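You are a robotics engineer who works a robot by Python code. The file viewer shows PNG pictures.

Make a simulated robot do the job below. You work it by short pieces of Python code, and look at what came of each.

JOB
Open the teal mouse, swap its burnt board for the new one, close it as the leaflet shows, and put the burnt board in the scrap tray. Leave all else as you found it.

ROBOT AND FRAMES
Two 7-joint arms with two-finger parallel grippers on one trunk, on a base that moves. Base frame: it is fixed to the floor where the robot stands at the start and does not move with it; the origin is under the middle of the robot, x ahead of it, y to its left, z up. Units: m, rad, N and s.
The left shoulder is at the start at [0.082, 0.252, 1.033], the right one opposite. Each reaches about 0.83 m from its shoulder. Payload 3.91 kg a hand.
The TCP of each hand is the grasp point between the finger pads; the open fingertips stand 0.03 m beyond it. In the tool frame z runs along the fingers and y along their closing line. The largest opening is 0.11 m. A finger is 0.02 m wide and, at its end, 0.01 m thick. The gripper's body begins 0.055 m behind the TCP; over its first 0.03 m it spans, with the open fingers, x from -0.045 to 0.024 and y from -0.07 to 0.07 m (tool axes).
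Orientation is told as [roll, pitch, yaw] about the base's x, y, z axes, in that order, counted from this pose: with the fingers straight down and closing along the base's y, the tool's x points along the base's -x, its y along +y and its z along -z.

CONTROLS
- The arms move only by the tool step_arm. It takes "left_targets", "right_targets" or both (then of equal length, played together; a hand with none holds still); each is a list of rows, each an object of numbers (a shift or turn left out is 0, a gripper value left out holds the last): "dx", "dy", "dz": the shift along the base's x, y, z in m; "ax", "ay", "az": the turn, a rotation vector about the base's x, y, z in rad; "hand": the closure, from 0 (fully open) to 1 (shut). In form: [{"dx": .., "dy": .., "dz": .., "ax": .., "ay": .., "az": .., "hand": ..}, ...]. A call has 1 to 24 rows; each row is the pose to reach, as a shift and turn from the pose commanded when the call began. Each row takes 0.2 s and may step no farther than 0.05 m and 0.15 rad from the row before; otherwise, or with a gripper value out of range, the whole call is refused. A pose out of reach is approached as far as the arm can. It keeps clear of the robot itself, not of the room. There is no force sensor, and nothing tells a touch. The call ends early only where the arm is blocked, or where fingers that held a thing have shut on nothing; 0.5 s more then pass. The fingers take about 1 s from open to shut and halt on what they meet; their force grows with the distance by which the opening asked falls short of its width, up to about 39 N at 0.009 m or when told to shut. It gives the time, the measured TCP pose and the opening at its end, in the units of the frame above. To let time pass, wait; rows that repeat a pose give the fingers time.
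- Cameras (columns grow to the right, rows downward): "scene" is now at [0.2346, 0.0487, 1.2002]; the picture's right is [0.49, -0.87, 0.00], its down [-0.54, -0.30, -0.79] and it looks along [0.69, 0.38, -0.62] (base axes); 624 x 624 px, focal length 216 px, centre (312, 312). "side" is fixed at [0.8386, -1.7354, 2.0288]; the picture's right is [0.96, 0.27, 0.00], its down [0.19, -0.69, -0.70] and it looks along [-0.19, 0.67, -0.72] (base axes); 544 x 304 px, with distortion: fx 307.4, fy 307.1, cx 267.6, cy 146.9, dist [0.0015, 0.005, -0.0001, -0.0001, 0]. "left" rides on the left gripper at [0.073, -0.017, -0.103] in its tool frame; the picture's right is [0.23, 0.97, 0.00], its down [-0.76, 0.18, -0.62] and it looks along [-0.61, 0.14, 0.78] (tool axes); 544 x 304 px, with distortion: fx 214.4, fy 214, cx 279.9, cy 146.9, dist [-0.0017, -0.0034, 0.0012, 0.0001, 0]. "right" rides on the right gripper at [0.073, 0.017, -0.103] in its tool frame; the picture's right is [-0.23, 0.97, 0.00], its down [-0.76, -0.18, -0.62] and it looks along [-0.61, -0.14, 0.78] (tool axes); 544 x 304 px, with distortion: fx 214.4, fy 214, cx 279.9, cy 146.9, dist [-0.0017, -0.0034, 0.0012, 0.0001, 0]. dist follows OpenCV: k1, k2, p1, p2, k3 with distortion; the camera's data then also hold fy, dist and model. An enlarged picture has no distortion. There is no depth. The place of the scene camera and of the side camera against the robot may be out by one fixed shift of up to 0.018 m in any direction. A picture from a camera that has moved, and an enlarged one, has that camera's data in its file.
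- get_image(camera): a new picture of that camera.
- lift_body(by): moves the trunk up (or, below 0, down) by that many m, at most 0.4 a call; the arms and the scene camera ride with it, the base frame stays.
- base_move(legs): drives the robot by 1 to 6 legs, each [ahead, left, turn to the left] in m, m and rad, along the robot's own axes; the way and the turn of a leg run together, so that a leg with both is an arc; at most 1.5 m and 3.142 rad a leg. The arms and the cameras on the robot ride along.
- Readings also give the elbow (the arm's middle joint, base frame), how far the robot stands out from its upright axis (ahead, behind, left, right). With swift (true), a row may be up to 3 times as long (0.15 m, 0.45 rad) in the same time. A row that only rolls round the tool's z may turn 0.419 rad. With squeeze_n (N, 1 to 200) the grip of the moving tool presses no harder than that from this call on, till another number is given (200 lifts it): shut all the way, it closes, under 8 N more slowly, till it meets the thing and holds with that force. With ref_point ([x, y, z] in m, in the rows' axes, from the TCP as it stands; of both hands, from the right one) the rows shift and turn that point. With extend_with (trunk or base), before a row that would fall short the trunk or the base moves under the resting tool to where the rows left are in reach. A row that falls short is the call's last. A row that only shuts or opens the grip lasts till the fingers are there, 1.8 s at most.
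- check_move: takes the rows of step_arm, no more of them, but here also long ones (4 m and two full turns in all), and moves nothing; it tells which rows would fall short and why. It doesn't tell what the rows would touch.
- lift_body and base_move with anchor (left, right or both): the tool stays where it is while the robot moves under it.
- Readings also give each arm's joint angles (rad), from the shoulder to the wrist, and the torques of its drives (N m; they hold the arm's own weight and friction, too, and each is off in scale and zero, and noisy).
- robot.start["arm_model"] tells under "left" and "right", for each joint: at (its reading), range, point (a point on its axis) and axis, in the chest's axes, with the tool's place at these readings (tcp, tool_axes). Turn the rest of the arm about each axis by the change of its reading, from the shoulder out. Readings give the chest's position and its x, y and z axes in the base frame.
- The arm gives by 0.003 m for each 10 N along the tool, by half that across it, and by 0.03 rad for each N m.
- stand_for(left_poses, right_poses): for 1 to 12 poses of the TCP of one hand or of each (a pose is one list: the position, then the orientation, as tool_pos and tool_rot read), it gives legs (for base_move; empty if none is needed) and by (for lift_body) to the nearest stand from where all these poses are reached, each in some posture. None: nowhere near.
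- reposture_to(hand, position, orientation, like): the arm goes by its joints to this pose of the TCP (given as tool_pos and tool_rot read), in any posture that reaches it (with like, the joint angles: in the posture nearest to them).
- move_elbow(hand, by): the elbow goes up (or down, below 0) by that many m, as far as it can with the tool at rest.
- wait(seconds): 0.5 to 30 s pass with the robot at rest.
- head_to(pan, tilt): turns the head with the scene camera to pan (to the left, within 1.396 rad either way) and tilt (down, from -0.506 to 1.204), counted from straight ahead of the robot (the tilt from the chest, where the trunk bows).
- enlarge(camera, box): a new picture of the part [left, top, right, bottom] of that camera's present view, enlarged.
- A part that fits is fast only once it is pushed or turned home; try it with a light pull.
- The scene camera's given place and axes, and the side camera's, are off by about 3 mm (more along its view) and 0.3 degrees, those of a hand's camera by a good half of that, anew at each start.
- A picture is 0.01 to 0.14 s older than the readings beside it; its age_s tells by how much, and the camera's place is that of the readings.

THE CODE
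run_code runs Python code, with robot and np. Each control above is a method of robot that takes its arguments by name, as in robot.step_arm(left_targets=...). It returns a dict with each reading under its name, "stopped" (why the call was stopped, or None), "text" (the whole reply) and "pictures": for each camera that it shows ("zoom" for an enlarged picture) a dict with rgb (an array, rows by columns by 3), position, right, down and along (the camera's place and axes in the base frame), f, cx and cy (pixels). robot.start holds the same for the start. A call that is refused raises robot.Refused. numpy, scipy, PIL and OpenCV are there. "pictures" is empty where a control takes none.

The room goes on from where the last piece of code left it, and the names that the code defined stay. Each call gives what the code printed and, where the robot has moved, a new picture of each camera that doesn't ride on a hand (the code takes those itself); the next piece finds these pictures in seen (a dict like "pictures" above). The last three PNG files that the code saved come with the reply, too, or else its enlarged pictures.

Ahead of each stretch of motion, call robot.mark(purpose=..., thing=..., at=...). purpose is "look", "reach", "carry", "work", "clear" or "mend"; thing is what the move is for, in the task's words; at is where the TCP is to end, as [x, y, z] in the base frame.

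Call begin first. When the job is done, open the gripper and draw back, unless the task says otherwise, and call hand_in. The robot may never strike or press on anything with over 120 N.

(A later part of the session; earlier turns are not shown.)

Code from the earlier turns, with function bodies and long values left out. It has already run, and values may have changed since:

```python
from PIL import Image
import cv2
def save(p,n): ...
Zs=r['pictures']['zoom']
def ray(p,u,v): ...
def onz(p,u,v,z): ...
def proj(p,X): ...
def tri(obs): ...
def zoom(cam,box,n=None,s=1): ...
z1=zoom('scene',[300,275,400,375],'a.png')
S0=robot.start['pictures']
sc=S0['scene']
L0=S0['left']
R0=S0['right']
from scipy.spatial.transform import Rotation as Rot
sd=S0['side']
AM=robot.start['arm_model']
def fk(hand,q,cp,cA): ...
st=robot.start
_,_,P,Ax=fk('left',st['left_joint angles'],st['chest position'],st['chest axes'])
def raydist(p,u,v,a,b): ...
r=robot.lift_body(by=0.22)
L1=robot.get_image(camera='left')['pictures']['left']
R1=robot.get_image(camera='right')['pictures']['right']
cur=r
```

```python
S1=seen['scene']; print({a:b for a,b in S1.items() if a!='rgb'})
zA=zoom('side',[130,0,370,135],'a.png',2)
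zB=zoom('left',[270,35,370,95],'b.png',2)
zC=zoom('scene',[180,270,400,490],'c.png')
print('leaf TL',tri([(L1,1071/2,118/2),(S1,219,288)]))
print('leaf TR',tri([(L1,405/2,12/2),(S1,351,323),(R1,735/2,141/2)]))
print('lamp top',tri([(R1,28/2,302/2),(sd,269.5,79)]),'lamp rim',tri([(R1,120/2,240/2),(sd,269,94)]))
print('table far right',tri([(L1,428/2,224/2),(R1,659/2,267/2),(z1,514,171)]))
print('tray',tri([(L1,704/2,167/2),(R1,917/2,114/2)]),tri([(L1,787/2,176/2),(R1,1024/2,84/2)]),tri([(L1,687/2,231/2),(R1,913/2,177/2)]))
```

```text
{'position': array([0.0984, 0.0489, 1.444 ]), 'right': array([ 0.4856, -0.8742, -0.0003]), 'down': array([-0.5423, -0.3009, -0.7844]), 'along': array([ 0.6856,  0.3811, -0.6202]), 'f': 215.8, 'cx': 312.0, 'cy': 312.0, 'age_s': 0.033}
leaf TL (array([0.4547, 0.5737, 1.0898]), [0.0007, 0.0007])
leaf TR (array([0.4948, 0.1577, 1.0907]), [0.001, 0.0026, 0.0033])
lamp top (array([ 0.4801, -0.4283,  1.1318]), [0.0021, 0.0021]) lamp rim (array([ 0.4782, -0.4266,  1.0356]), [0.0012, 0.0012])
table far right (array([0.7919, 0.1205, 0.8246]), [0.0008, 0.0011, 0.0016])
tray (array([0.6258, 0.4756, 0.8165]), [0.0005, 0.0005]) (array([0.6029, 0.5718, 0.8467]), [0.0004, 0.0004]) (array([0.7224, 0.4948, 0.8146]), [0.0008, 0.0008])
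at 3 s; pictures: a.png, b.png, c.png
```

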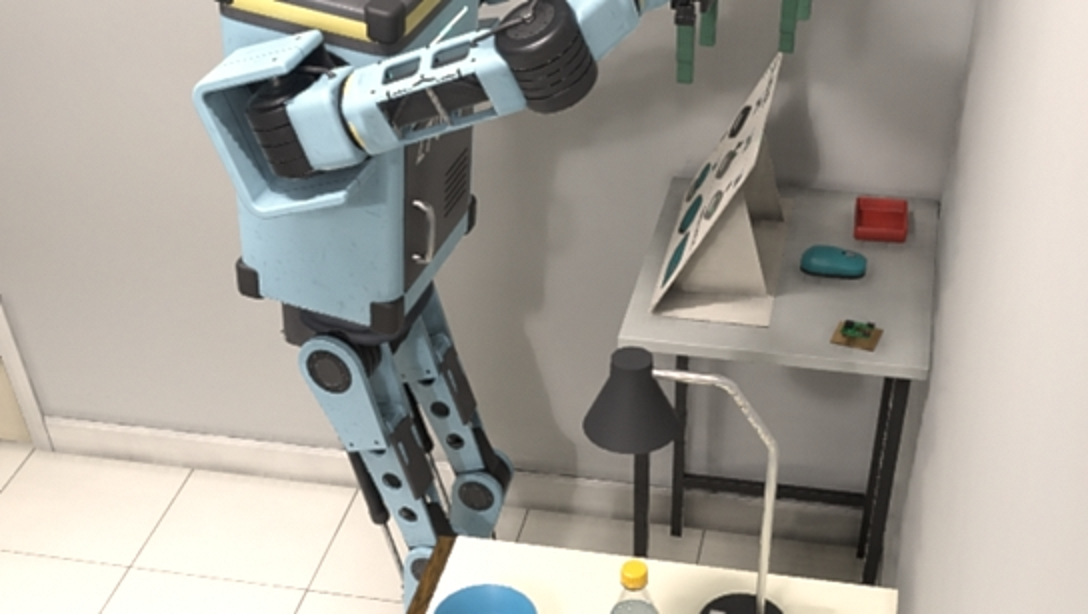

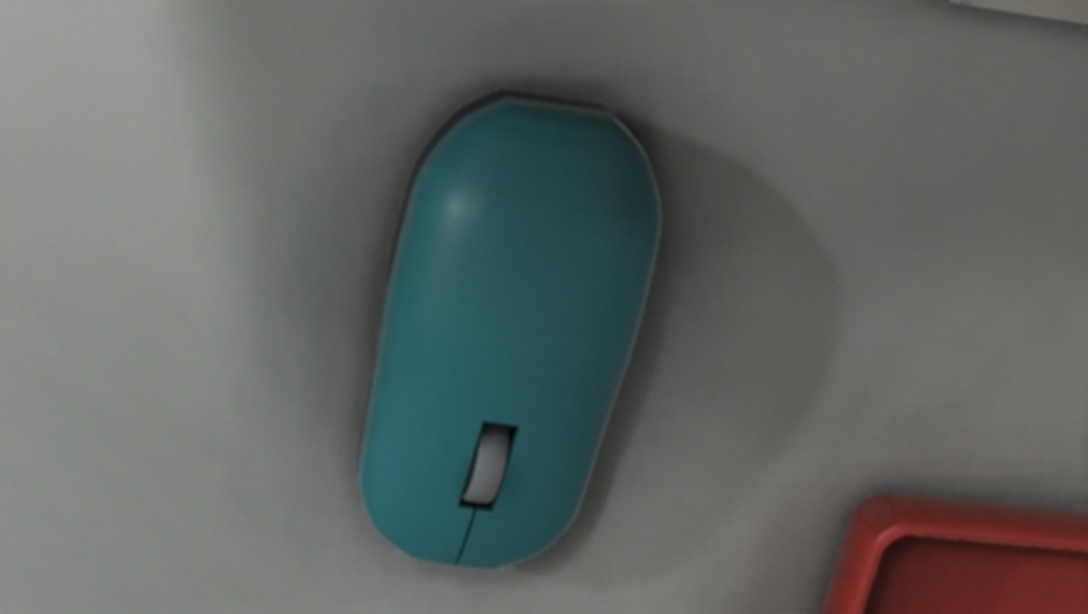

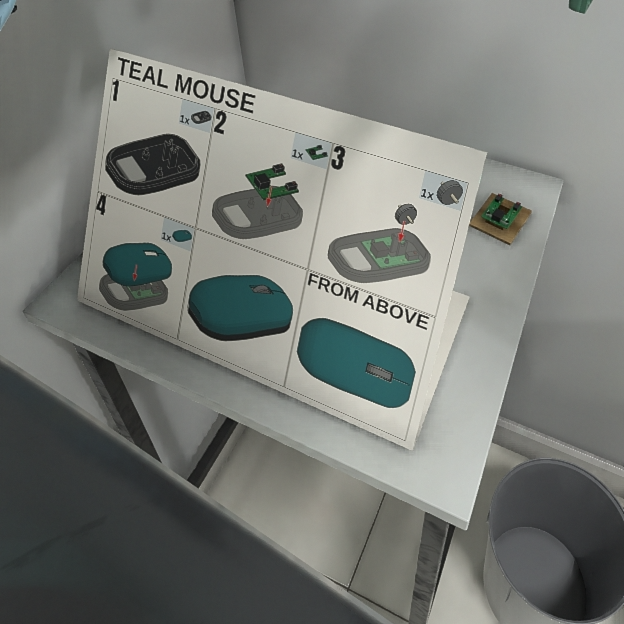

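```python
def mirror(p):
    q=dict(p)
    for k in ('position','right','down','along'): q[k]=np.array(p[k])*[1,-1,1]
    return q
print('chest corner',tri([(mirror(S1),150,365),(zA,398/2,12/2)]))
def ony(p,u,v,y):
    o,d=ray(p,u,v); return o+d*(y-o[1])/d[1]
for y in (-0.14,-0.16,-0.18):
    print(y,'bottom fr',ony(zA,402/2,325/2,y),'bottom fl',ony(zA,476/2,222/2,-y),'rear',ony(zA,238/2,290/2,y))
print('knee',tri([(mirror(zA),476/2,494/2),(zA,428/2,572/2)]), ony(zA,514/2,470/2,0.13))
print('handle',ony(zA,433/2,230/2,-0.11))
for uv in [(505,93),(610,108),(418,165),(660,205),(398,240),(655,265),(361,470),(592,478),(430,563),(505,568)]:
    print(uv,onz(zB,uv[0]/2,uv[1]/2,0.833))
# orthophoto helper
def ortho(p,c,z,half=0.07,res=0.0002,yaw=0.0,grid=0.01,hy=None):
    hy=hy or half
    nx=int(round(2*half/res)); ny=int(round(2*hy/res))
    a=(np.arange(nx)-nx/2)*res; b=-(np.arange(ny)-ny/2)*res
    A,B=np.meshgrid(a,b); cs,sn=np.cos(yaw),np.sin(yaw)
    X=np.stack([c[0]+A*cs-B*sn,c[1]+A*sn+B*cs,np.full_like(A,z)],-1).reshape(-1,3)
    uv=proj(p,X).reshape(ny,nx,2).astype(np.float32)-0.5
    im=cv2.remap(p['rgb'],uv[...,0],uv[...,1],cv2.INTER_CUBIC)
    if grid:
        g=int(round(grid/res)); ov=im.copy()
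        for i in range((nx//2)%g,nx,g): ov[:,i]=(255,255,0) if i!=nx//2 else (255,0,0)
        for i in range((ny//2)%g,ny,g): ov[i,:]=(255,255,0) if i!=ny//2 else (255,0,0)
        im=(0.65*im+0.35*ov).astype(np.uint8)
    return im
Image.fromarray(ortho(zB,[0.61,0.368],0.833,res=0.00015,hy=0.045)).save('a.png')
```

```text
chest corner (array([ 0.1125, -0.1386,  1.37  ]), [0.0034, 0.0034])
-0.14 bottom fr [ 0.0608 -0.14    0.9303] bottom fl [0.0737 0.14   0.9474] rear [-0.1946 -0.14    0.9457]
-0.16 bottom fr [ 0.0705 -0.16    0.9441] bottom fl [0.0656 0.16   0.9358] rear [-0.1816 -0.16    0.9593]
-0.18 bottom fr [ 0.0803 -0.18    0.9579] bottom fl [0.0574 0.18   0.9243] rear [-0.1687 -0.18    0.9729]
knee (array([ 0.0383, -0.1125,  0.4219]), [0.0032, 0.0032]) [0.1117 0.13   0.4771]
handle [ 0.1114 -0.11    1.0703]
(505, 93) [0.5509 0.3467 0.833 ]
(610, 108) [0.5484 0.3712 0.833 ]
(418, 165) [0.5702 0.332  0.833 ]
(660, 205) [0.5657 0.3902 0.833 ]
(398, 240) [0.5873 0.3326 0.833 ]
(655, 265) [0.5788 0.3942 0.833 ]
(361, 470) [0.643  0.3403 0.833 ]
(592, 478) [0.6317 0.3981 0.833 ]
(430, 563) [0.6628 0.365  0.833 ]
(505, 568) [0.6597 0.3845 0.833 ]
at 3 s; pictures: a.png
```

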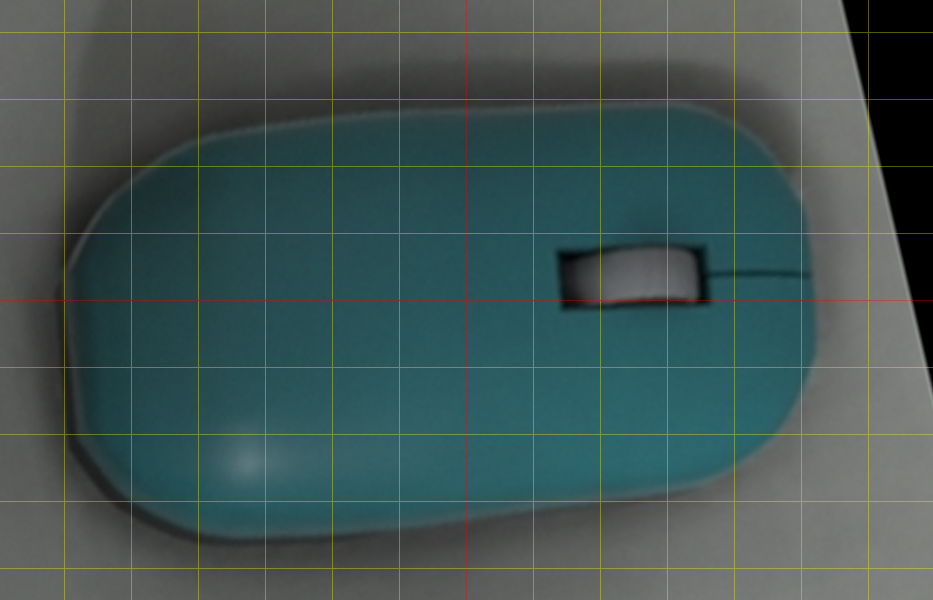

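```python
from scipy.optimize import least_squares
R_DOWN=np.diag([-1.,1,-1])
def RT(rpy): return Rot.from_euler('xyz',rpy).as_matrix()@R_DOWN
def rpy_of(R): return Rot.from_matrix(R@R_DOWN.T).as_euler('xyz')
def Rz(a): return Rot.from_euler('z',a).as_matrix()
CP0=np.array(cur['chest position'])-[0.0024,-0.002,0]; CA0=np.array(cur['chest axes'])
def chest_at(x,y,h): return Rz(h)@CP0+[x,y,0], (Rz(h)@CA0.T).T
LA=np.array([0.3525,0.147,0.82]); LB=np.array([0.4948,0.1577,1.092]); LC=np.array([0.4547,0.5757,1.092])
e1=LB-LA; l1=np.linalg.norm(e1); e1/=l1; e2=LC-LB; l2=np.linalg.norm(e2); e2/=l2
def dleaf(X):
    X=np.atleast_2d(X)-LA; a=np.clip(X@e1,0,l1); b=np.clip(X@e2,0,l2)
    return np.linalg.norm(X-a[:,None]*e1-b[:,None]*e2,axis=1)
TU=np.array([np.cos(.093),np.sin(.093),0]); TV=np.array([-np.sin(.093),np.cos(.093),0]); TO=np.array([.321,.076,0])
def dwall(X):
    X=np.atleast_2d(X)-TO; return np.minimum(0.478-X@TU,0.545-X@TV)
def dlamp(X):
    X=np.atleast_2d(X); return np.linalg.norm(X-np.c_[np.clip(X[:,0],.48,.63),np.full(len(X),-.427),np.clip(X[:,2],1.04,1.11)],axis=1)-0.055
def spheres(hand,q,cp,cA):
    tcp,R,P,Ax=fk(hand,q,cp,cA); S,E,W=P[1],P[3],P[5]
    f=(E-W)/np.linalg.norm(E-W); out=[]
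    for s,r in [(0,.052),(.04,.045),(.08,.063),(.11,.061),(.14,.056),(.17,.046),(.2,.04),(.24,.042),(.28,.045),(.309,.06)]: out.append((*(W+f*s),r))
    for s in (.2,.4,.6,.8): out.append((*(E+(S-E)*s),.05))
    sg=-1 if hand=='left' else 1
    for p,r in [((.08,sg*.018,-.112),.028),((-.005,.045,-.085),.035),((-.005,-.045,-.085),.035),((0,0,-.13),.04),((-.03,0,-.085),.03)]: out.append((*(tcp+R@np.array(p)),r))
    return np.array(out)
def clear(hand,q,cp,cA):
    s=spheres(hand,q,cp,cA)
    return (dleaf(s[:,:3])-s[:,3]).min(),(dwall(s[:,:3])-s[:,3]).min(),(dlamp(s[:,:3])-s[:,3]).min()
def ik(hand,pos,R,cp,cA,q0,ez=None,wq=1e-3):
    rg=np.array(AM[hand]['range']); q0=np.clip(q0,rg[:,0]+1e-3,rg[:,1]-1e-3)
    def f(q):
        t,Rt,P,_=fk(hand,q,cp,cA)
        e=[*(t-pos),*(0.2*Rot.from_matrix(Rt@R.T).as_rotvec()),*(wq*(q-q0))]
        if ez is not None: e.append(0.03*(P[3][2]-ez))
        return e
    s=least_squares(f,q0,bounds=(rg[:,0],rg[:,1]),max_nfev=60)
    return s.x,np.linalg.norm(s.fun[:6])
import time; t0=time.time()
ql=np.array(cur['left_joint angles'])
T={'mouse':([.604,.365,.862],.09),'tray':([.66,.525,.87],.09),'new':([.66,.173,.87],0)}
for stn in [(.15,0,0),(.15,0.0,-.26),(.16,-.03,-.5),(.15,.08,0)]:
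    cp,cA=chest_at(*stn); print(stn)
    for k,(p,yw) in T.items():
        for ez in (None,1.4):
            q,e=ik('left',np.array(p),RT([0,0,yw]),cp,cA,ql,ez)
            print('  ',k,ez,round(e,4),q.round(2),fk('left',q,cp,cA)[2][3].round(3),np.round(clear('left',q,cp,cA),3))
print(time.time()-t0)
```

```text
(0.15, 0, 0)
   mouse None 0.0 [ 1.24  0.93 -1.54  1.49 -1.82  1.22 -2.45] [0.352 0.503 1.164] [-0.032  0.062  0.663]
   mouse 1.4 0.0001 [ 1.86  0.7  -2.57  1.49 -1.28  0.71 -2.46] [0.416 0.457 1.279] [0.016 0.109 0.663]
   tray None 0.0083 [ 1.34  0.89 -1.62  0.9  -1.57  1.16 -3.  ] [0.37  0.493 1.178] [0.003 0.043 0.689]
   tray 1.4 0.0083 [ 1.38  0.88 -1.7   0.9  -1.52  1.14 -3.  ] [0.372 0.492 1.184] [0.006 0.043 0.689]
   new None 0.0 [ 1.3   0.45 -1.53  1.26 -1.88  1.34 -2.31] [0.439 0.373 1.14 ] [-0.01   0.072  0.473]
   new 1.4 0.0001 [ 1.82  0.19 -2.57  1.26 -0.99  0.74 -2.4 ] [0.481 0.301 1.277] [0.055 0.072 0.473]
(0.15, 0.0, -0.26)
   mouse None 0.0 [ 1.25  1.32 -1.7   1.75 -1.8   1.05 -2.3 ] [0.392 0.525 1.21 ] [-0.005  0.045  0.663]
   mouse 1.4 0.0001 [ 1.93  1.19 -2.57  1.75 -1.63  0.79 -2.25] [0.431 0.501 1.269] [0.02  0.072 0.663]
   tray None 0.0 [ 1.22  1.33 -1.62  1.2  -1.49  1.05 -2.94] [0.39  0.526 1.21 ] [0.026 0.039 0.671]
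   tray 1.4 0.0004 [ 1.85  1.23 -2.54  1.21 -1.14  0.84 -3.  ] [0.422 0.509 1.256] [0.051 0.039 0.668]
   new None 0.0 [ 1.24  0.85 -1.52  1.59 -1.88  1.29 -2.1 ] [0.487 0.41  1.155] [0.005 0.072 0.473]
   new 1.4 0.0001 [ 1.89  0.59 -2.57  1.59 -1.34  0.7  -2.08] [0.536 0.336 1.291] [0.076 0.072 0.473]
(0.16, -0.03, -0.5)
   mouse None 0.0 [ 1.41  1.74 -2.02  1.91 -1.8   0.87 -2.31] [0.415 0.499 1.256] [0.013 0.072 0.613]
   mouse 1.4 0.0001 [-0.45  1.95 -0.55  1.91 -1.56  0.39 -2.22] [0.504 0.431 1.337] [0.047 0.109 0.599]
   tray None 0.0016 [ 2.1   1.84 -2.47  1.33 -1.56  1.05 -3.  ] [0.391 0.505 1.211] [0.026 0.039 0.613]
   tray 1.4 0.0024 [ 1.84  1.77 -2.33  1.34 -1.45  0.96 -3.  ] [0.405 0.502 1.234] [0.039 0.039 0.613]
   new None 0.0 [ 1.24  1.28 -1.67  1.87 -1.88  1.11 -1.97] [0.528 0.412 1.204] [0.065 0.072 0.473]
   new 1.4 0.0001 [ 1.95  1.12 -2.57  1.87 -1.71  0.81 -1.89] [0.564 0.372 1.276] [0.085 0.072 0.473]
(0.15, 0.08, 0)
   mouse None 0.0 [ 1.24  0.8  -1.54  1.55 -1.89  1.28 -2.26] [0.379 0.552 1.15 ] [-0.025  0.016  0.663]
   mouse 1.4 0.0001 [ 1.87  0.54 -2.57  1.55 -1.31  0.68 -2.24] [0.445 0.49  1.286] [0.027 0.084 0.663]
   tray None 0.0 [ 1.27  0.85 -1.48  1.08 -1.71  1.24 -2.81] [0.372 0.565 1.164] [-0.001  0.003  0.761]
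   tray 1.4 0.0001 [ 1.78  0.67 -2.57  1.08 -0.93  0.82 -2.93] [0.422 0.529 1.257] [0.053 0.039 0.754]
   new None 0.0 [ 1.3   0.26 -1.54  1.15 -1.89  1.35 -2.23] [0.456 0.392 1.136] [-0.013  0.072  0.473]
   new 1.4 0.0001 [ 1.79  0.   -2.57  1.15 -0.9   0.77 -2.35] [0.485 0.319 1.268] [0.056 0.072 0.473]
0.9270870685577393
at 3 s; pictures: none, as the robot has not moved
```

```python
zA=zoom('side',[150,70,310,160])
im=cv2.resize(zA['rgb'],None,fx=2,fy=2,interpolation=cv2.INTER_CUBIC)
for x in (-.3,-.2,-.1,0,.1,.2):
    for y in (-.3,-.2,-.1,0,.1,.2,.3):
        u,v=proj(zA,[x,y,0.03])[0]*2; cv2.circle(im,(int(u),int(v)),2,(255,0,0),-1); cv2.putText(im,f'{x*10:.0f},{y*10:.0f}',(int(u)+3,int(v)),0,0.35,(255,0,0))
Image.fromarray(im).save('a.png')
r=robot.check_move(left_targets=[dict(dx=0.03,dy=0.05,dz=-0.05)]); print(r)
qr=np.array(cur['right_joint angles'])
def Rhor(yaw,tilt=0.0,camup=True):
    z=np.array([np.cos(yaw)*np.cos(tilt),np.sin(yaw)*np.cos(tilt),-np.sin(tilt)]); y=np.array([-np.sin(yaw),np.cos(yaw),0])*(-1 if camup else 1)
    return np.stack([np.cross(y,z),y,z],1)
T={'mouse':([.604,.365,.862],.09),'tray':([.66,.525,.87],.3),'new':([.66,.173,.87],0),'work':([.62,.17,1.02],1.1)}
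for stn in [(.16,-.05,-.3),(.18,-.08,-.3),(.18,-.08,-.45),(.2,-.1,-.35),(.22,-.11,-.3),(.15,0,-.45)]:
    cp,cA=chest_at(*stn); print(stn)
    for k,(p,yw) in T.items():
        o=[]
        for ez in (None,1.4):
            q,e=ik('left',np.array(p),RT([0,0,yw]),cp,cA,ql,ez)
            print('  ',k,ez,round(e,4),q.round(2),fk('left',q,cp,cA)[2][3].round(3),np.round(clear('left',q,cp,cA),3))
    for cu in (True,False):
        q,e=ik('right',np.array([.61,.15,.97]),Rhor(1.1,0,cu),cp,cA,np.array([1,.3,-.8,1,0,0,0]))
        print('   R',cu,round(e,4),q.round(2),fk('right',q,cp,cA)[2][3].round(3),np.round(clear('right',q,cp,cA),3))
```

```text
{'stopped': None, 'text': 'every row is in reach', 'every row is in reach': '', 'pictures': {}}
(0.16, -0.05, -0.3)
   mouse None 0.0 [ 1.3   1.47 -1.8   1.75 -1.74  0.97 -2.42] [0.385 0.49  1.23 ] [-0.002  0.079  0.621]
   mouse 1.4 0.0001 [ 1.97  1.41 -2.57  1.75 -1.67  0.86 -2.4 ] [0.403 0.481 1.256] [0.009 0.089 0.62 ]
   tray None 0.0 [ 1.21  1.41 -1.69  1.11 -1.35  1.01 -2.9 ] [0.399 0.481 1.219] [0.032 0.039 0.618]
   tray 1.4 0.0001 [ 1.85  1.33 -2.57  1.12 -1.07  0.86 -2.97] [0.423 0.469 1.25 ] [0.049 0.039 0.616]
   new None 0.0 [ 1.23  1.04 -1.56  1.69 -1.86  1.22 -2.13] [0.483 0.399 1.174] [0.023 0.072 0.473]
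   new 1.4 0.0001 [ 1.91  0.81 -2.57  1.69 -1.48  0.73 -2.07] [0.535 0.339 1.288] [0.075 0.072 0.473]
   work None 0.0 [ 1.47  1.2  -1.46  2.03 -1.69  1.52 -0.91] [0.463 0.435 1.23 ] [0.057 0.096 0.435]
   work 1.4 0.0 [ 2.35  1.   -2.57  2.03 -1.43  1.05 -0.91] [0.478 0.4   1.359] [0.057 0.096 0.435]
   R True 0.0 [ 0.74 -0.28 -1.17  1.   -0.94  0.29 -1.75] [ 0.304 -0.232  1.013] [0.074 0.156 0.15 ]
   R False 0.0 [ 0.94 -0.24 -1.5   1.    0.24  0.21  0.56] [ 0.34  -0.256  1.046] [0.07  0.156 0.106]
(0.18, -0.08, -0.3)
   mouse None 0.0 [ 1.33  1.55 -1.86  1.76 -1.73  0.93 -2.48] [0.383 0.471 1.24 ] [-0.001  0.098  0.591]
   mouse 1.4 0.0001 [ 2.01  1.54 -2.57  1.76 -1.71  0.9  -2.48] [0.387 0.469 1.245] [0.001 0.1   0.591]
   tray None 0.0 [ 1.21  1.46 -1.74  1.09 -1.29  0.98 -2.99] [0.408 0.458 1.225] [0.036 0.039 0.587]
   tray 1.4 0.0007 [ 1.54  1.44 -2.13  1.09 -1.21  0.93 -3.  ] [0.414 0.455 1.234] [0.041 0.04  0.586]
   new None 0.0 [ 1.23  1.13 -1.6   1.77 -1.87  1.18 -2.14] [0.485 0.394 1.185] [0.034 0.072 0.473]
   new 1.4 0.0001 [ 1.93  0.93 -2.57  1.77 -1.59  0.75 -2.06] [0.535 0.344 1.285] [0.075 0.072 0.473]
   work None 0.0 [ 1.5   1.31 -1.51  2.11 -1.68  1.48 -0.94] [0.456 0.43  1.24 ] [0.057 0.096 0.435]
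   work 1.4 0.0001 [ 2.38  1.16 -2.57  2.11 -1.52  1.14 -0.93] [0.469 0.408 1.336] [0.057 0.096 0.435]
   R True 0.0 [ 0.7  -0.33 -1.19  1.   -0.98  0.24 -1.74] [ 0.315 -0.243  1.01 ] [0.074 0.156 0.134]
   R False 0.0 [ 0.88 -0.29 -1.48  1.    0.25  0.17  0.48] [ 0.35  -0.265  1.037] [0.07  0.156 0.093]
(0.18, -0.08, -0.45)
   mouse None 0.0 [ 1.43  1.77 -2.05  1.85 -1.75  0.85 -2.47] [0.397 0.465 1.258] [0.006 0.104 0.572]
   mouse 1.4 0.0001 [-0.28  1.89 -0.71  1.85 -1.47  0.43 -2.44] [0.48  0.415 1.331] [0.04  0.109 0.562]
   tray None 0.0001 [ 1.74  1.7  -2.33  1.19 -1.27  0.92 -3.  ] [0.418 0.457 1.239] [0.044 0.039 0.569]
   tray 1.4 0.0008 [ 1.62  1.69 -2.23  1.19 -1.24  0.9  -3.  ] [0.421 0.456 1.243] [0.046 0.04  0.568]
   new None 0.0 [ 1.26  1.35 -1.71  1.9  -1.87  1.08 -2.05] [0.511 0.395 1.214] [0.059 0.072 0.473]
   new 1.4 0.0001 [ 1.96  1.22 -2.57  1.9  -1.76  0.84 -1.98] [0.544 0.367 1.27 ] [0.077 0.072 0.473]
   work None 0.0 [ 1.58  1.56 -1.63  2.24 -1.68  1.43 -0.9 ] [0.465 0.433 1.255] [0.057 0.096 0.435]
   work 1.4 0.0 [ 1.78  1.56 -1.84  2.24 -1.68  1.43 -0.9 ] [0.466 0.433 1.255] [0.057 0.096 0.435]
   R True 0.0076 [ 0.89 -0.4  -1.56  0.92  0.03  0.23 -2.41] [ 0.325 -0.253  1.048] [0.072 0.161 0.118]
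   R False 0.0076 [ 0.9  -0.4  -1.57  0.92  0.07  0.23  0.71] [ 0.326 -0.253  1.049] [0.069 0.161 0.118]
(0.2, -0.1, -0.35)
   mouse None 0.0 [ 1.39  1.69 -1.98  1.82 -1.73  0.87 -2.52] [0.388 0.457 1.253] [0.003 0.109 0.564]
   mouse 1.4 0.0001 [-0.58  1.99 -0.45  1.82 -1.34  0.37 -2.55] [0.488 0.395 1.337] [0.042 0.109 0.551]
   tray None 0.005 [ 1.98  1.59 -2.57  1.17 -1.27  0.92 -3.  ] [0.416 0.446 1.239] [0.042 0.041 0.56 ]
   tray 1.4 0.005 [ 1.98  1.59 -2.57  1.17 -1.27  0.92 -3.  ] [0.417 0.446 1.239] [0.042 0.041 0.56 ]
   new None 0.0 [ 1.25  1.28 -1.68  1.89 -1.88  1.11 -2.1 ] [0.498 0.392 1.204] [0.051 0.072 0.473]
   new 1.4 0.0001 [ 1.94  1.12 -2.57  1.89 -1.73  0.81 -2.02] [0.539 0.358 1.275] [0.076 0.072 0.473]
   work None 0.0 [ 1.55  1.49 -1.59  2.23 -1.68  1.45 -0.94] [0.455 0.428 1.251] [0.057 0.096 0.435]
   work 1.4 0.0002 [ 2.46  1.42 -2.57  2.23 -1.63  1.32 -0.93] [0.461 0.423 1.288] [0.057 0.096 0.435]
   R True 0.0 [ 0.66 -0.39 -1.24  0.98 -1.    0.23 -1.76] [ 0.319 -0.246  1.011] [0.074 0.156 0.129]
   R False 0.0 [ 0.84 -0.36 -1.51  0.98  0.25  0.16  0.46] [ 0.352 -0.268  1.035] [0.07  0.156 0.089]
(0.22, -0.11, -0.3)
   mouse None 0.0 [ 1.38  1.67 -1.96  1.83 -1.75  0.88 -2.54] [0.386 0.454 1.251] [0.002 0.109 0.557]
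   mouse 1.4 0.0001 [-0.63  2.01 -0.41  1.83 -1.34  0.35 -2.56] [0.491 0.392 1.338] [0.043 0.109 0.545]
   tray None 0.0026 [-0.35  1.38  0.07  1.15 -1.57  1.12 -3.  ] [0.391 0.445 1.192] [0.017 0.04  0.553]
   tray 1.4 0.0031 [-0.37  1.45 -0.03  1.16 -1.46  1.05 -3.  ] [0.4   0.446 1.21 ] [0.027 0.04  0.553]
   new None 0.0 [ 1.24  1.27 -1.67  1.92 -1.9   1.12 -2.11] [0.496 0.393 1.201] [0.051 0.072 0.473]
   new 1.4 0.0001 [ 1.94  1.1  -2.57  1.92 -1.75  0.81 -2.01] [0.542 0.358 1.277] [0.077 0.072 0.473]
   work None 0.0 [ 1.54  1.47 -1.58  2.25 -1.69  1.45 -0.95] [0.453 0.427 1.25 ] [0.057 0.096 0.435]
   work 1.4 0.0002 [ 2.45  1.39 -2.57  2.25 -1.63  1.3  -0.93] [0.461 0.421 1.294] [0.057 0.096 0.435]
   R True 0.0 [ 0.64 -0.34 -1.27  1.09 -1.11  0.14 -1.64] [ 0.339 -0.265  1.   ] [0.074 0.156 0.104]
   R False 0.0 [ 0.76 -0.31 -1.44  1.09  0.26  0.07  0.34] [ 0.364 -0.279  1.016] [0.07  0.156 0.074]
(0.15, 0, -0.45)
   mouse None 0.0 [ 1.34  1.6  -1.9   1.89 -1.81  0.92 -2.23] [0.42  0.522 1.244] [0.013 0.05  0.648]
   mouse 1.4 0.0001 [ 0.94  1.59 -1.52  1.89 -1.81  0.91 -2.22] [0.422 0.521 1.247] [0.014 0.051 0.647]
   tray None 0.0 [ 1.37  1.62 -1.94  1.36 -1.38  0.9  -2.72] [0.414 0.525 1.246] [0.047 0.039 0.649]
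   tray 1.4 0.0001 [ 0.64  1.62 -1.25  1.36 -1.33  0.86 -2.73] [0.42  0.522 1.254] [0.051 0.04  0.648]
   new None 0.0 [ 1.22  1.13 -1.59  1.78 -1.88  1.19 -1.97] [0.523 0.421 1.183] [0.045 0.072 0.473]
   new 1.4 0.0001 [ 1.92  0.91 -2.57  1.78 -1.59  0.75 -1.89] [0.566 0.362 1.285] [0.086 0.072 0.473]
   work None 0.0 [ 1.48  1.28 -1.5   2.12 -1.69  1.49 -0.76] [0.505 0.455 1.237] [0.057 0.096 0.435]
   work 1.4 0.0001 [ 2.38  1.11 -2.57  2.12 -1.5   1.12 -0.75] [0.516 0.428 1.343] [0.057 0.096 0.435]
   R True 0.0 [ 0.79 -0.31 -1.21  0.93 -0.84  0.44 -1.8 ] [ 0.277 -0.197  1.025] [0.074 0.156 0.192]
   R False 0.0 [ 1.02 -0.28 -1.61  0.93  0.15  0.35  0.76] [ 0.312 -0.224  1.064] [0.07  0.156 0.149]
at 3 s; pictures: scene, side, a.png
```

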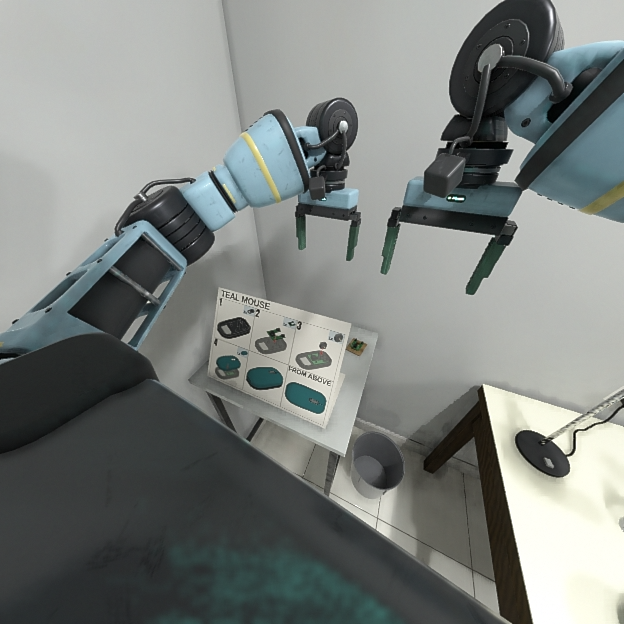

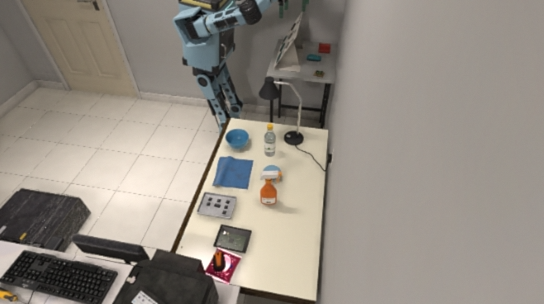

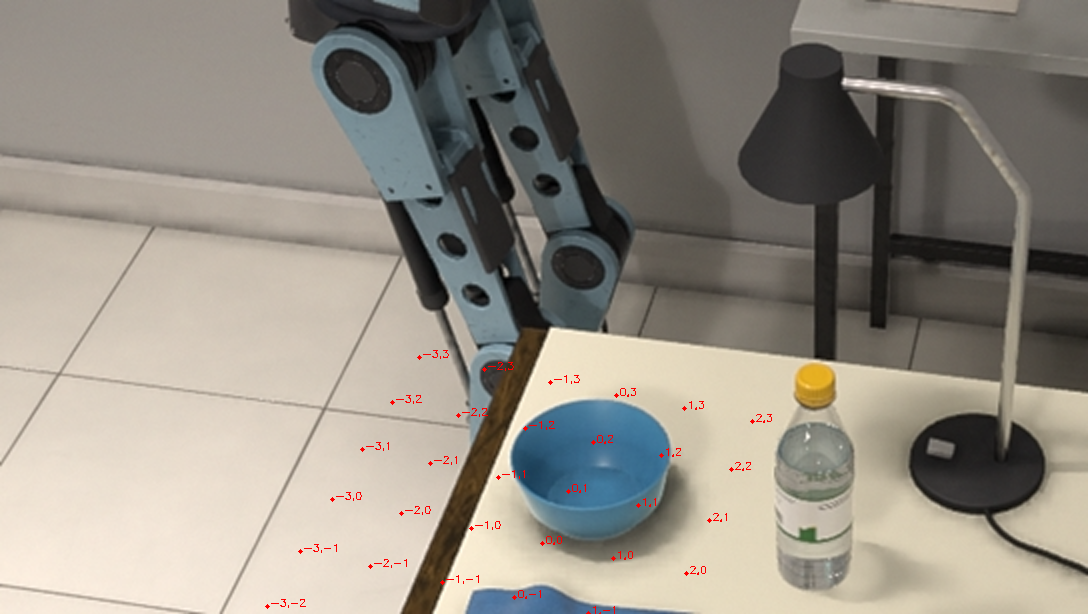

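```python
def RY(yaw,lean): # lean>0: wrist toward the tool's heading (+x at yaw 0)
    return RT([0,lean,yaw])
print(RY(0,.2)[:,2])
for stn in [(.15,-.04,-.3),(.15,-.04,-.2),(.13,0,-.2),(.13,.06,-.15),(.13,.03,0)]:
    cp,cA=chest_at(*stn); print(stn,'leg in robot frame',(Rz(-stn[2])@np.array([.339-stn[0],.111-stn[1],0])).round(3))
    for k,p,yw,ln in [('m',[.604,.365,.862],.09,0),('m',[.61,.365,.862],.09,.2),('m',[.613,.365,.862],.09,.3),('tray',[.66,.525,.87],.3,0),('new',[.665,.173,.87],0,.2),('tmp',[.66,.27,.85],0.09,.2)]:
        for ez in (None,1.4):
            q,e=ik('left',np.array(p),RY(yw,ln),cp,cA,ql,ez)
            print('  ',k,ln,ez,round(e,4),q.round(2),fk('left',q,cp,cA)[2][3].round(3),np.round(clear('left',q,cp,cA),3))
zf=zoom('scene',[370,190,530,300],'a.png',2)
zg=zoom('side',[268,0,322,30],'b.png',2)
zh=zoom('left',[80,60,240,170],'c.png',2)
```

```text
[-0.1987  0.     -0.9801]
(0.15, -0.04, -0.3) leg in robot frame [0.136 0.2   0.   ]
   m 0 None 0.0 [ 1.29  1.44 -1.77  1.73 -1.74  0.99 -2.4 ] [0.384 0.495 1.226] [-0.004  0.074  0.632]
   m 0 1.4 0.0001 [ 1.96  1.35 -2.57  1.73 -1.64  0.84 -2.38] [0.408 0.483 1.259] [0.011 0.088 0.63 ]
   m 0.2 None 0.0 [ 1.25  1.34 -1.69  1.55 -1.54  1.18 -2.57] [0.41  0.477 1.212] [0.02  0.074 0.627]
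   m 0.2 1.4 0.0 [ 1.91  1.21 -2.57  1.55 -1.3   0.95 -2.61] [0.444 0.455 1.264] [0.044 0.074 0.623]
   m 0.3 None 0.0 [ 1.23  1.28 -1.65  1.44 -1.48  1.29 -2.63] [0.423 0.466 1.203] [0.028 0.052 0.623]
   m 0.3 1.4 0.0001 [ 1.87  1.14 -2.57  1.44 -1.15  1.02 -2.71] [0.462 0.439 1.262] [0.059 0.052 0.618]
   tray 0 None 0.0 [ 1.2   1.39 -1.66  1.1  -1.37  1.02 -2.88] [0.396 0.486 1.215] [0.029 0.039 0.629]
   tray 0 1.4 0.0001 [ 1.84  1.3  -2.57  1.1  -1.05  0.85 -2.95] [0.423 0.472 1.251] [0.049 0.039 0.626]
   new 0.2 None 0.0 [ 1.25  0.91 -1.52  1.45 -1.66  1.37 -2.31] [0.495 0.375 1.163] [0.014 0.037 0.475]
   new 0.2 1.4 0.0001 [ 1.86  0.68 -2.57  1.45 -1.04  0.87 -2.44] [0.541 0.312 1.28 ] [0.1   0.037 0.475]
   tmp 0.2 None 0.0 [ 1.2   1.08 -1.56  1.41 -1.6   1.27 -2.44] [0.464 0.421 1.174] [0.022 0.033 0.575]
   tmp 0.2 1.4 0.0001 [ 1.82  0.89 -2.57  1.41 -1.08  0.87 -2.54] [0.513 0.373 1.263] [0.086 0.033 0.575]
(0.15, -0.04, -0.2) leg in robot frame [0.155 0.186 0.   ]
   m 0 None 0.0 [ 1.25  1.29 -1.67  1.65 -1.75  1.06 -2.44] [0.369 0.493 1.206] [-0.015  0.075  0.643]
   m 0 1.4 0.0001 [ 1.92  1.15 -2.57  1.65 -1.52  0.78 -2.42] [0.411 0.469 1.27 ] [0.013 0.102 0.638]
   m 0.2 None 0.0 [ 1.23  1.18 -1.6   1.45 -1.58  1.27 -2.6 ] [0.395 0.472 1.191] [0.007 0.074 0.637]
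   m 0.2 1.4 0.0001 [ 1.87  1.02 -2.57  1.45 -1.17  0.92 -2.67] [0.442 0.44  1.268] [0.044 0.074 0.631]
   m 0.3 None 0.0 [ 1.22  1.12 -1.57  1.33 -1.53  1.38 -2.66] [0.408 0.459 1.182] [0.012 0.052 0.633]
   m 0.3 1.4 0.0001 [ 1.82  0.95 -2.57  1.34 -1.03  1.02 -2.78] [0.457 0.423 1.262] [0.057 0.052 0.626]
   tray 0 None 0.0 [ 1.18  1.22 -1.51  0.99 -1.48  1.12 -2.9 ] [0.384 0.48  1.192] [0.015 0.039 0.639]
   tray 0 1.4 0.0004 [ 1.74  1.11 -2.51  0.99 -0.95  0.87 -3.  ] [0.42  0.461 1.244] [0.046 0.04  0.635]
   new 0.2 None 0.0 [ 1.26  0.75 -1.5   1.32 -1.68  1.42 -2.38] [0.478 0.362 1.152] [0.    0.037 0.475]
   new 0.2 1.4 0.0001 [ 1.83  0.52 -2.57  1.32 -0.92  0.89 -2.53] [0.523 0.297 1.275] [0.091 0.037 0.475]
   tmp 0.2 None 0.0 [ 1.22  0.91 -1.51  1.29 -1.64  1.34 -2.49] [0.448 0.409 1.158] [0.007 0.033 0.575]
   tmp 0.2 1.4 0.0001 [ 1.78  0.71 -2.57  1.29 -0.97  0.89 -2.63] [0.501 0.357 1.259] [0.079 0.033 0.575]
(0.13, 0, -0.2) leg in robot frame [0.183 0.15  0.   ]
   m 0 None 0.0 [ 1.24  1.19 -1.62  1.62 -1.78  1.12 -2.37] [0.373 0.514 1.193] [-0.017  0.054  0.663]
   m 0 1.4 0.0001 [ 1.9   1.01 -2.57  1.62 -1.46  0.75 -2.35] [0.423 0.479 1.274] [0.018 0.093 0.663]
   m 0.2 None 0.0 [ 1.23  1.09 -1.56  1.41 -1.61  1.31 -2.53] [0.397 0.491 1.18 ] [0.004 0.074 0.665]
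   m 0.2 1.4 0.0001 [ 1.85  0.9  -2.57  1.41 -1.1   0.91 -2.63] [0.448 0.45  1.269] [0.047 0.074 0.665]
   m 0.3 None 0.0 [ 1.22  1.02 -1.53  1.29 -1.55  1.41 -2.6 ] [0.409 0.477 1.171] [0.007 0.052 0.666]
   m 0.3 1.4 0.0001 [ 1.81  0.84 -2.57  1.29 -0.96  1.01 -2.74] [0.46  0.434 1.262] [0.058 0.052 0.663]
   tray 0 None 0.0 [ 1.2   1.16 -1.5   1.02 -1.54  1.14 -2.8 ] [0.379 0.508 1.186] [0.012 0.039 0.679]
   tray 0 1.4 0.0001 [ 1.77  1.03 -2.57  1.02 -0.92  0.85 -2.92] [0.42  0.482 1.25 ] [0.048 0.039 0.674]
   new 0.2 None 0.0 [ 1.28  0.62 -1.49  1.18 -1.69  1.44 -2.38] [0.475 0.361 1.146] [-0.006  0.037  0.475]
   new 0.2 1.4 0.0001 [ 1.79  0.39 -2.57  1.18 -0.82  0.93 -2.56] [0.512 0.296 1.266] [0.085 0.037 0.475]
   tmp 0.2 None 0.0 [ 1.23  0.8  -1.49  1.19 -1.65  1.37 -2.47] [0.448 0.416 1.149] [0.001 0.033 0.575]
   tmp 0.2 1.4 0.0001 [ 1.76  0.59 -2.57  1.19 -0.88  0.91 -2.63] [0.496 0.361 1.253] [0.077 0.033 0.575]
(0.13, 0.06, -0.15) leg in robot frame [0.199 0.082 0.   ]
   m 0 None 0.0 [ 1.23  1.02 -1.56  1.62 -1.85  1.2  -2.25] [0.386 0.549 1.171] [-0.015  0.02   0.663]
   m 0 1.4 0.0001 [ 1.88  0.79 -2.57  1.62 -1.42  0.71 -2.21] [0.446 0.497 1.282] [0.027 0.077 0.663]
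   m 0.2 None 0.0 [ 1.24  0.92 -1.53  1.41 -1.66  1.36 -2.42] [0.407 0.524 1.162] [-0.     0.047  0.665]
   m 0.2 1.4 0.0001 [ 1.84  0.7  -2.57  1.41 -1.04  0.87 -2.54] [0.462 0.471 1.273] [0.054 0.074 0.665]
   m 0.3 None 0.0 [ 1.24  0.86 -1.51  1.29 -1.59  1.45 -2.49] [0.417 0.509 1.156] [-0.002  0.052  0.666]
   m 0.3 1.4 0.0001 [ 1.8   0.65 -2.57  1.29 -0.89  0.99 -2.66] [0.47  0.456 1.264] [0.063 0.052 0.666]
   tray 0 None 0.0 [ 1.23  1.06 -1.5   1.14 -1.64  1.18 -2.62] [0.377 0.559 1.179] [0.009 0.009 0.738]
   tray 0 1.4 0.0001 [ 1.8   0.9  -2.57  1.14 -1.    0.81 -2.73] [0.424 0.527 1.259] [0.054 0.039 0.732]
   new 0.2 None 0.0 [ 1.3   0.39 -1.49  1.02 -1.7   1.46 -2.37] [0.476 0.365 1.14 ] [-0.012  0.037  0.475]
   new 0.2 1.4 0.0002 [ 1.75  0.18 -2.57  1.02 -0.71  0.98 -2.56] [0.503 0.304 1.252] [0.079 0.037 0.475]
   tmp 0.2 None 0.0 [ 1.25  0.6  -1.49  1.11 -1.69  1.41 -2.4 ] [0.454 0.434 1.138] [-0.012  0.033  0.575]
   tmp 0.2 1.4 0.0002 [ 1.74  0.39 -2.57  1.11 -0.79  0.92 -2.58] [0.497 0.375 1.248] [0.077 0.033 0.575]
(0.13, 0.03, 0) leg in robot frame [0.209 0.081 0.   ]
   m 0 None 0.0 [ 1.25  0.84 -1.53  1.43 -1.83  1.25 -2.43] [0.353 0.511 1.156] [-0.033  0.055  0.663]
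   m 0 1.4 0.0001 [ 1.84  0.6  -2.57  1.43 -1.21  0.71 -2.46] [0.415 0.458 1.278] [0.015 0.109 0.663]
   m 0.2 None 0.0 [ 1.27  0.72 -1.5   1.18 -1.68  1.42 -2.59] [0.378 0.48  1.15 ] [-0.017  0.074  0.665]
   m 0.2 1.4 0.0001 [ 1.78  0.5  -2.57  1.18 -0.88  0.94 -2.74] [0.432 0.43  1.26 ] [0.037 0.074 0.665]
   m 0.3 None 0.0 [ 1.27  0.64 -1.49  1.03 -1.63  1.52 -2.67] [0.392 0.459 1.146] [-0.013  0.052  0.666]
   m 0.3 1.4 0.0002 [ 1.73  0.45 -2.57  1.03 -0.77  1.08 -2.84] [0.439 0.413 1.245] [0.045 0.052 0.666]
   tray 0 None 0.0 [ 1.28  0.77 -1.43  0.78 -1.67  1.25 -2.84] [0.369 0.495 1.16 ] [-0.006  0.039  0.717]
   tray 0 1.4 0.0003 [ 1.67  0.64 -2.57  0.78 -0.74  0.92 -2.98] [0.408 0.469 1.229] [0.038 0.04  0.711]
   new 0.2 None 0.0 [ 1.33  0.18 -1.51  0.75 -1.71  1.48 -2.57] [0.442 0.314 1.143] [-0.006  0.037  0.475]
   new 0.2 1.4 0.0003 [ 1.66  0.02 -2.57  0.76 -0.65  1.1  -2.72] [0.463 0.273 1.224] [0.054 0.037 0.475]
   tmp 0.2 None 0.0 [ 1.29  0.38 -1.49  0.83 -1.7   1.43 -2.6 ] [0.426 0.38  1.136] [-0.018  0.033  0.575]
   tmp 0.2 1.4 0.0003 [ 1.65  0.21 -2.57  0.84 -0.69  1.04 -2.76] [0.459 0.337 1.221] [0.05  0.033 0.575]
at 3 s; pictures: a.png, b.png, c.png
```

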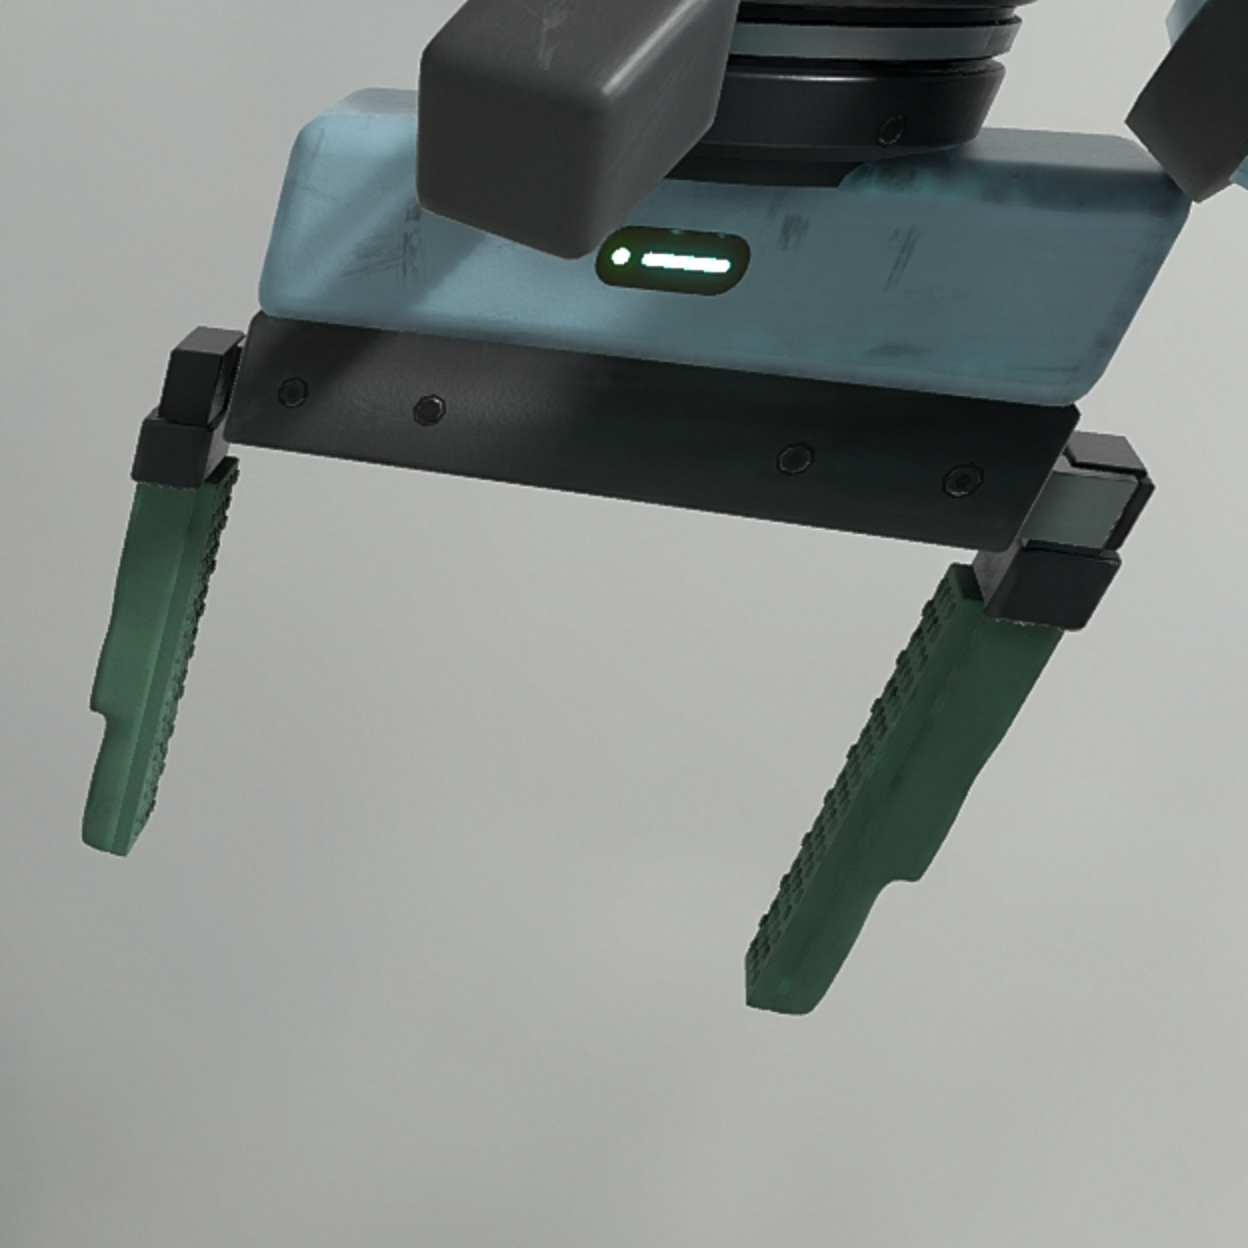

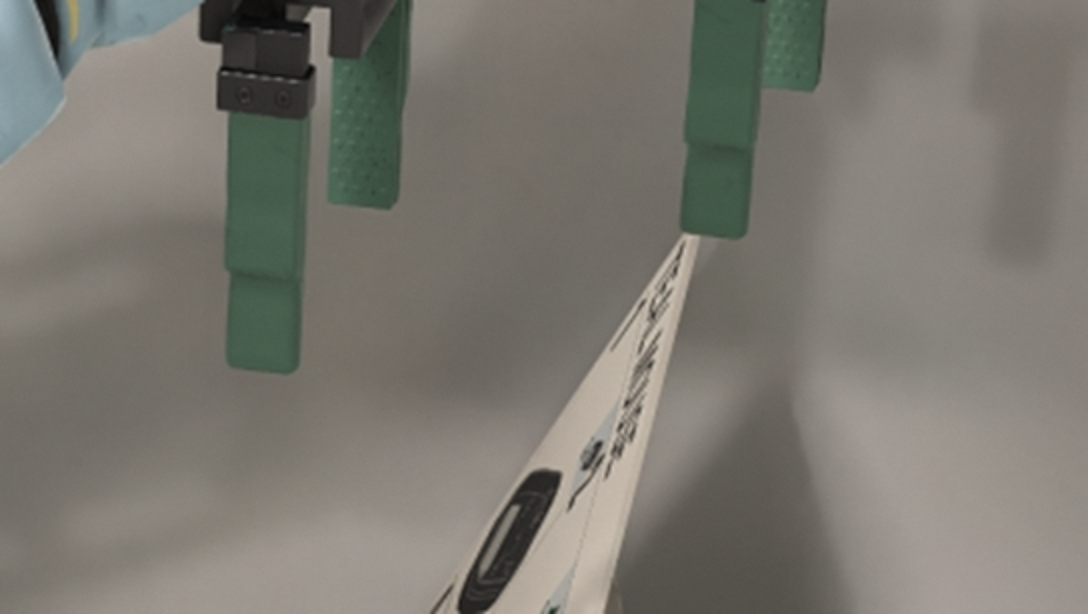

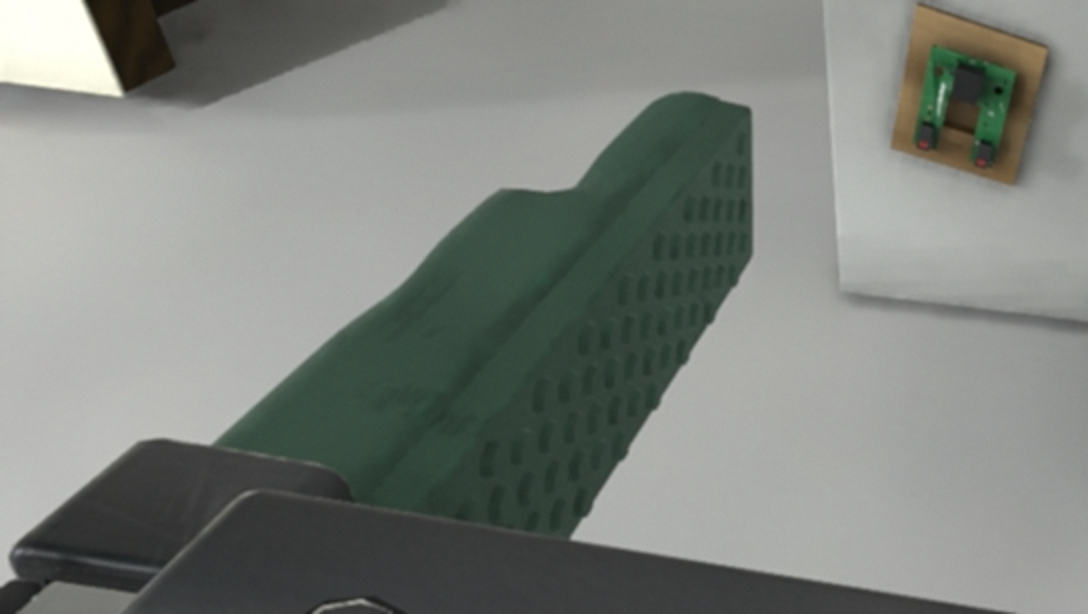

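```python
def xy_tri(obs):
    A=[];b=[]
    for p,u,v in obs:
        o,d=ray(p,u,v); n=np.array([-d[1],d[0]]); n/=np.linalg.norm(n); A.append(n); b.append(n@o[:2])
    x=np.linalg.lstsq(np.array(A),np.array(b),rcond=None)[0]; return x,np.array(A)@x-b
print(xy_tri([(S1,222,0),(S1,240,128),(sc,177,2),(sd,130+950*240/1088,100*240/1088),(R1,1048/2,150/2)]))
zA2=zoom('side',[150,70,310,160])
print('skirting foot',onz(zA2,0,206/2,0),onz(zA2,400/2,257/2,0),onz(zA2,655/2,287/2,0),onz(zA2,1080/2,338/2,0))
def stretch(im):
    lo,hi=np.percentile(im,[1,99]); return np.clip((im.astype(float)-lo)/(hi-lo)*255,0,255).astype(np.uint8)
zz=zoom('right',[444,40,544,120]); Image.fromarray(stretch(zz['rgb'])).resize((1088,614)).save('a.png')
```

```text
(array([0.7344, 0.6499]), array([ 0.0061,  0.0011,  0.0097,  0.0071, -0.0225]))
skirting foot [-1.0981  0.486   0.    ] [-0.4375  0.5382  0.    ] [-0.0366  0.5756  0.    ] [0.6051 0.6333 0.    ]
at 3 s; pictures: a.png
```

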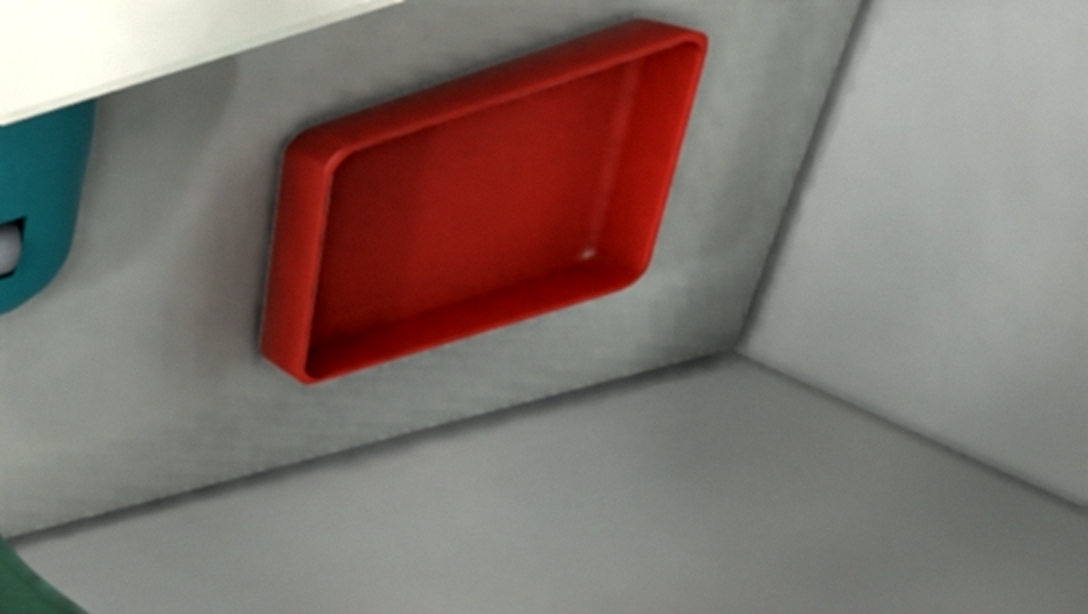

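```python
robot.mark(purpose='reach',thing='teal mouse',at=[0.523,0.253,1.265])
r=robot.base_move(legs=[[0.147,-0.018,-0.3]],anchor='left'); print(r['text']); cur=r
def status(r=None):
    r=r or cur
    for h in ('left','right'):
        print(h,'pos',r[h+'_tool_pos'],'rot',r[h+'_tool_rot'],'gap',r[h+'_finger_gap'],'\n   q',r[h+'_joint angles'],'elbow',r[h+'_elbow'],'clear',np.round(clear(h,r[h+'_joint angles'],r['chest position'],r['chest axes']),3),'\n   tau',r[h+'_joint torques'])
    print('t',r['time'],'stopped',r['stopped'],'chest',r['chest position'])
status()
```

```text
time: 7.8
left_tool_pos: [0.5219, 0.2533, 1.2689]
left_tool_rot: [-0.003, 0.0, 0.0]
left_finger_gap: 0.1098
left_joint angles: [1.955, 0.995, -1.297, 1.758, -1.321, 2.018, -2.155]
left_joint torques: [19.81, -2.56, 7.89, -2.35, 0.04, -0.05, -0.18]
left_elbow: [0.3464, 0.4665, 1.3206]
right_tool_pos: [0.5046, -0.0392, 1.3046]
right_tool_rot: [0.001, -0.001, -0.147]
right_finger_gap: 0.1099
right_joint angles: [2.012, -0.005, -1.265, 1.173, -1.381, 1.96, -1.876]
right_joint torques: [16.05, 1.6, 5.89, 1.3, -0.03, 0.16, 0.1]
right_elbow: [0.3537, -0.2799, 1.3682]
trunk travel left (down, up): [-0.513, 0.001]
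robot x, y, heading: [0.0708, -0.0136, -0.143]
stands out: [0.476, 0.28, 0.589, 0.313]
chest position: [0.0566, -0.0128, 1.263]
chest axes: [[0.9814, -0.1447, -0.126], [0.1459, 0.9893, 0.0], [0.1246, -0.0184, 0.992]]
head pan, tilt: [0.508, 0.668]
stopped in leg 1: the robot was blocked (the scanner: something stands in the base's way); the commanded pose is now the measured one
left pos [0.5219, 0.2533, 1.2689] rot [-0.003, 0.0, 0.0] gap 0.1098 
   q [1.955, 0.995, -1.297, 1.758, -1.321, 2.018, -2.155] elbow [0.3464, 0.4665, 1.3206] clear [0.198 0.099 0.591] 
   tau [19.81, -2.56, 7.89, -2.35, 0.04, -0.05, -0.18]
right pos [0.5046, -0.0392, 1.3046] rot [0.001, -0.001, -0.147] gap 0.1099 
   q [2.012, -0.005, -1.265, 1.173, -1.381, 1.96, -1.876] elbow [0.3537, -0.2799, 1.3682] clear [0.301 0.248 0.21 ] 
   tau [16.05, 1.6, 5.89, 1.3, -0.03, 0.16, 0.1]
t 7.8 stopped stopped in leg 1: the robot was blocked (the scanner: something stands in the base's way); the commanded pose is now the measured one chest [0.0566, -0.0128, 1.263]
at 8 s; pictures: scene, side
```

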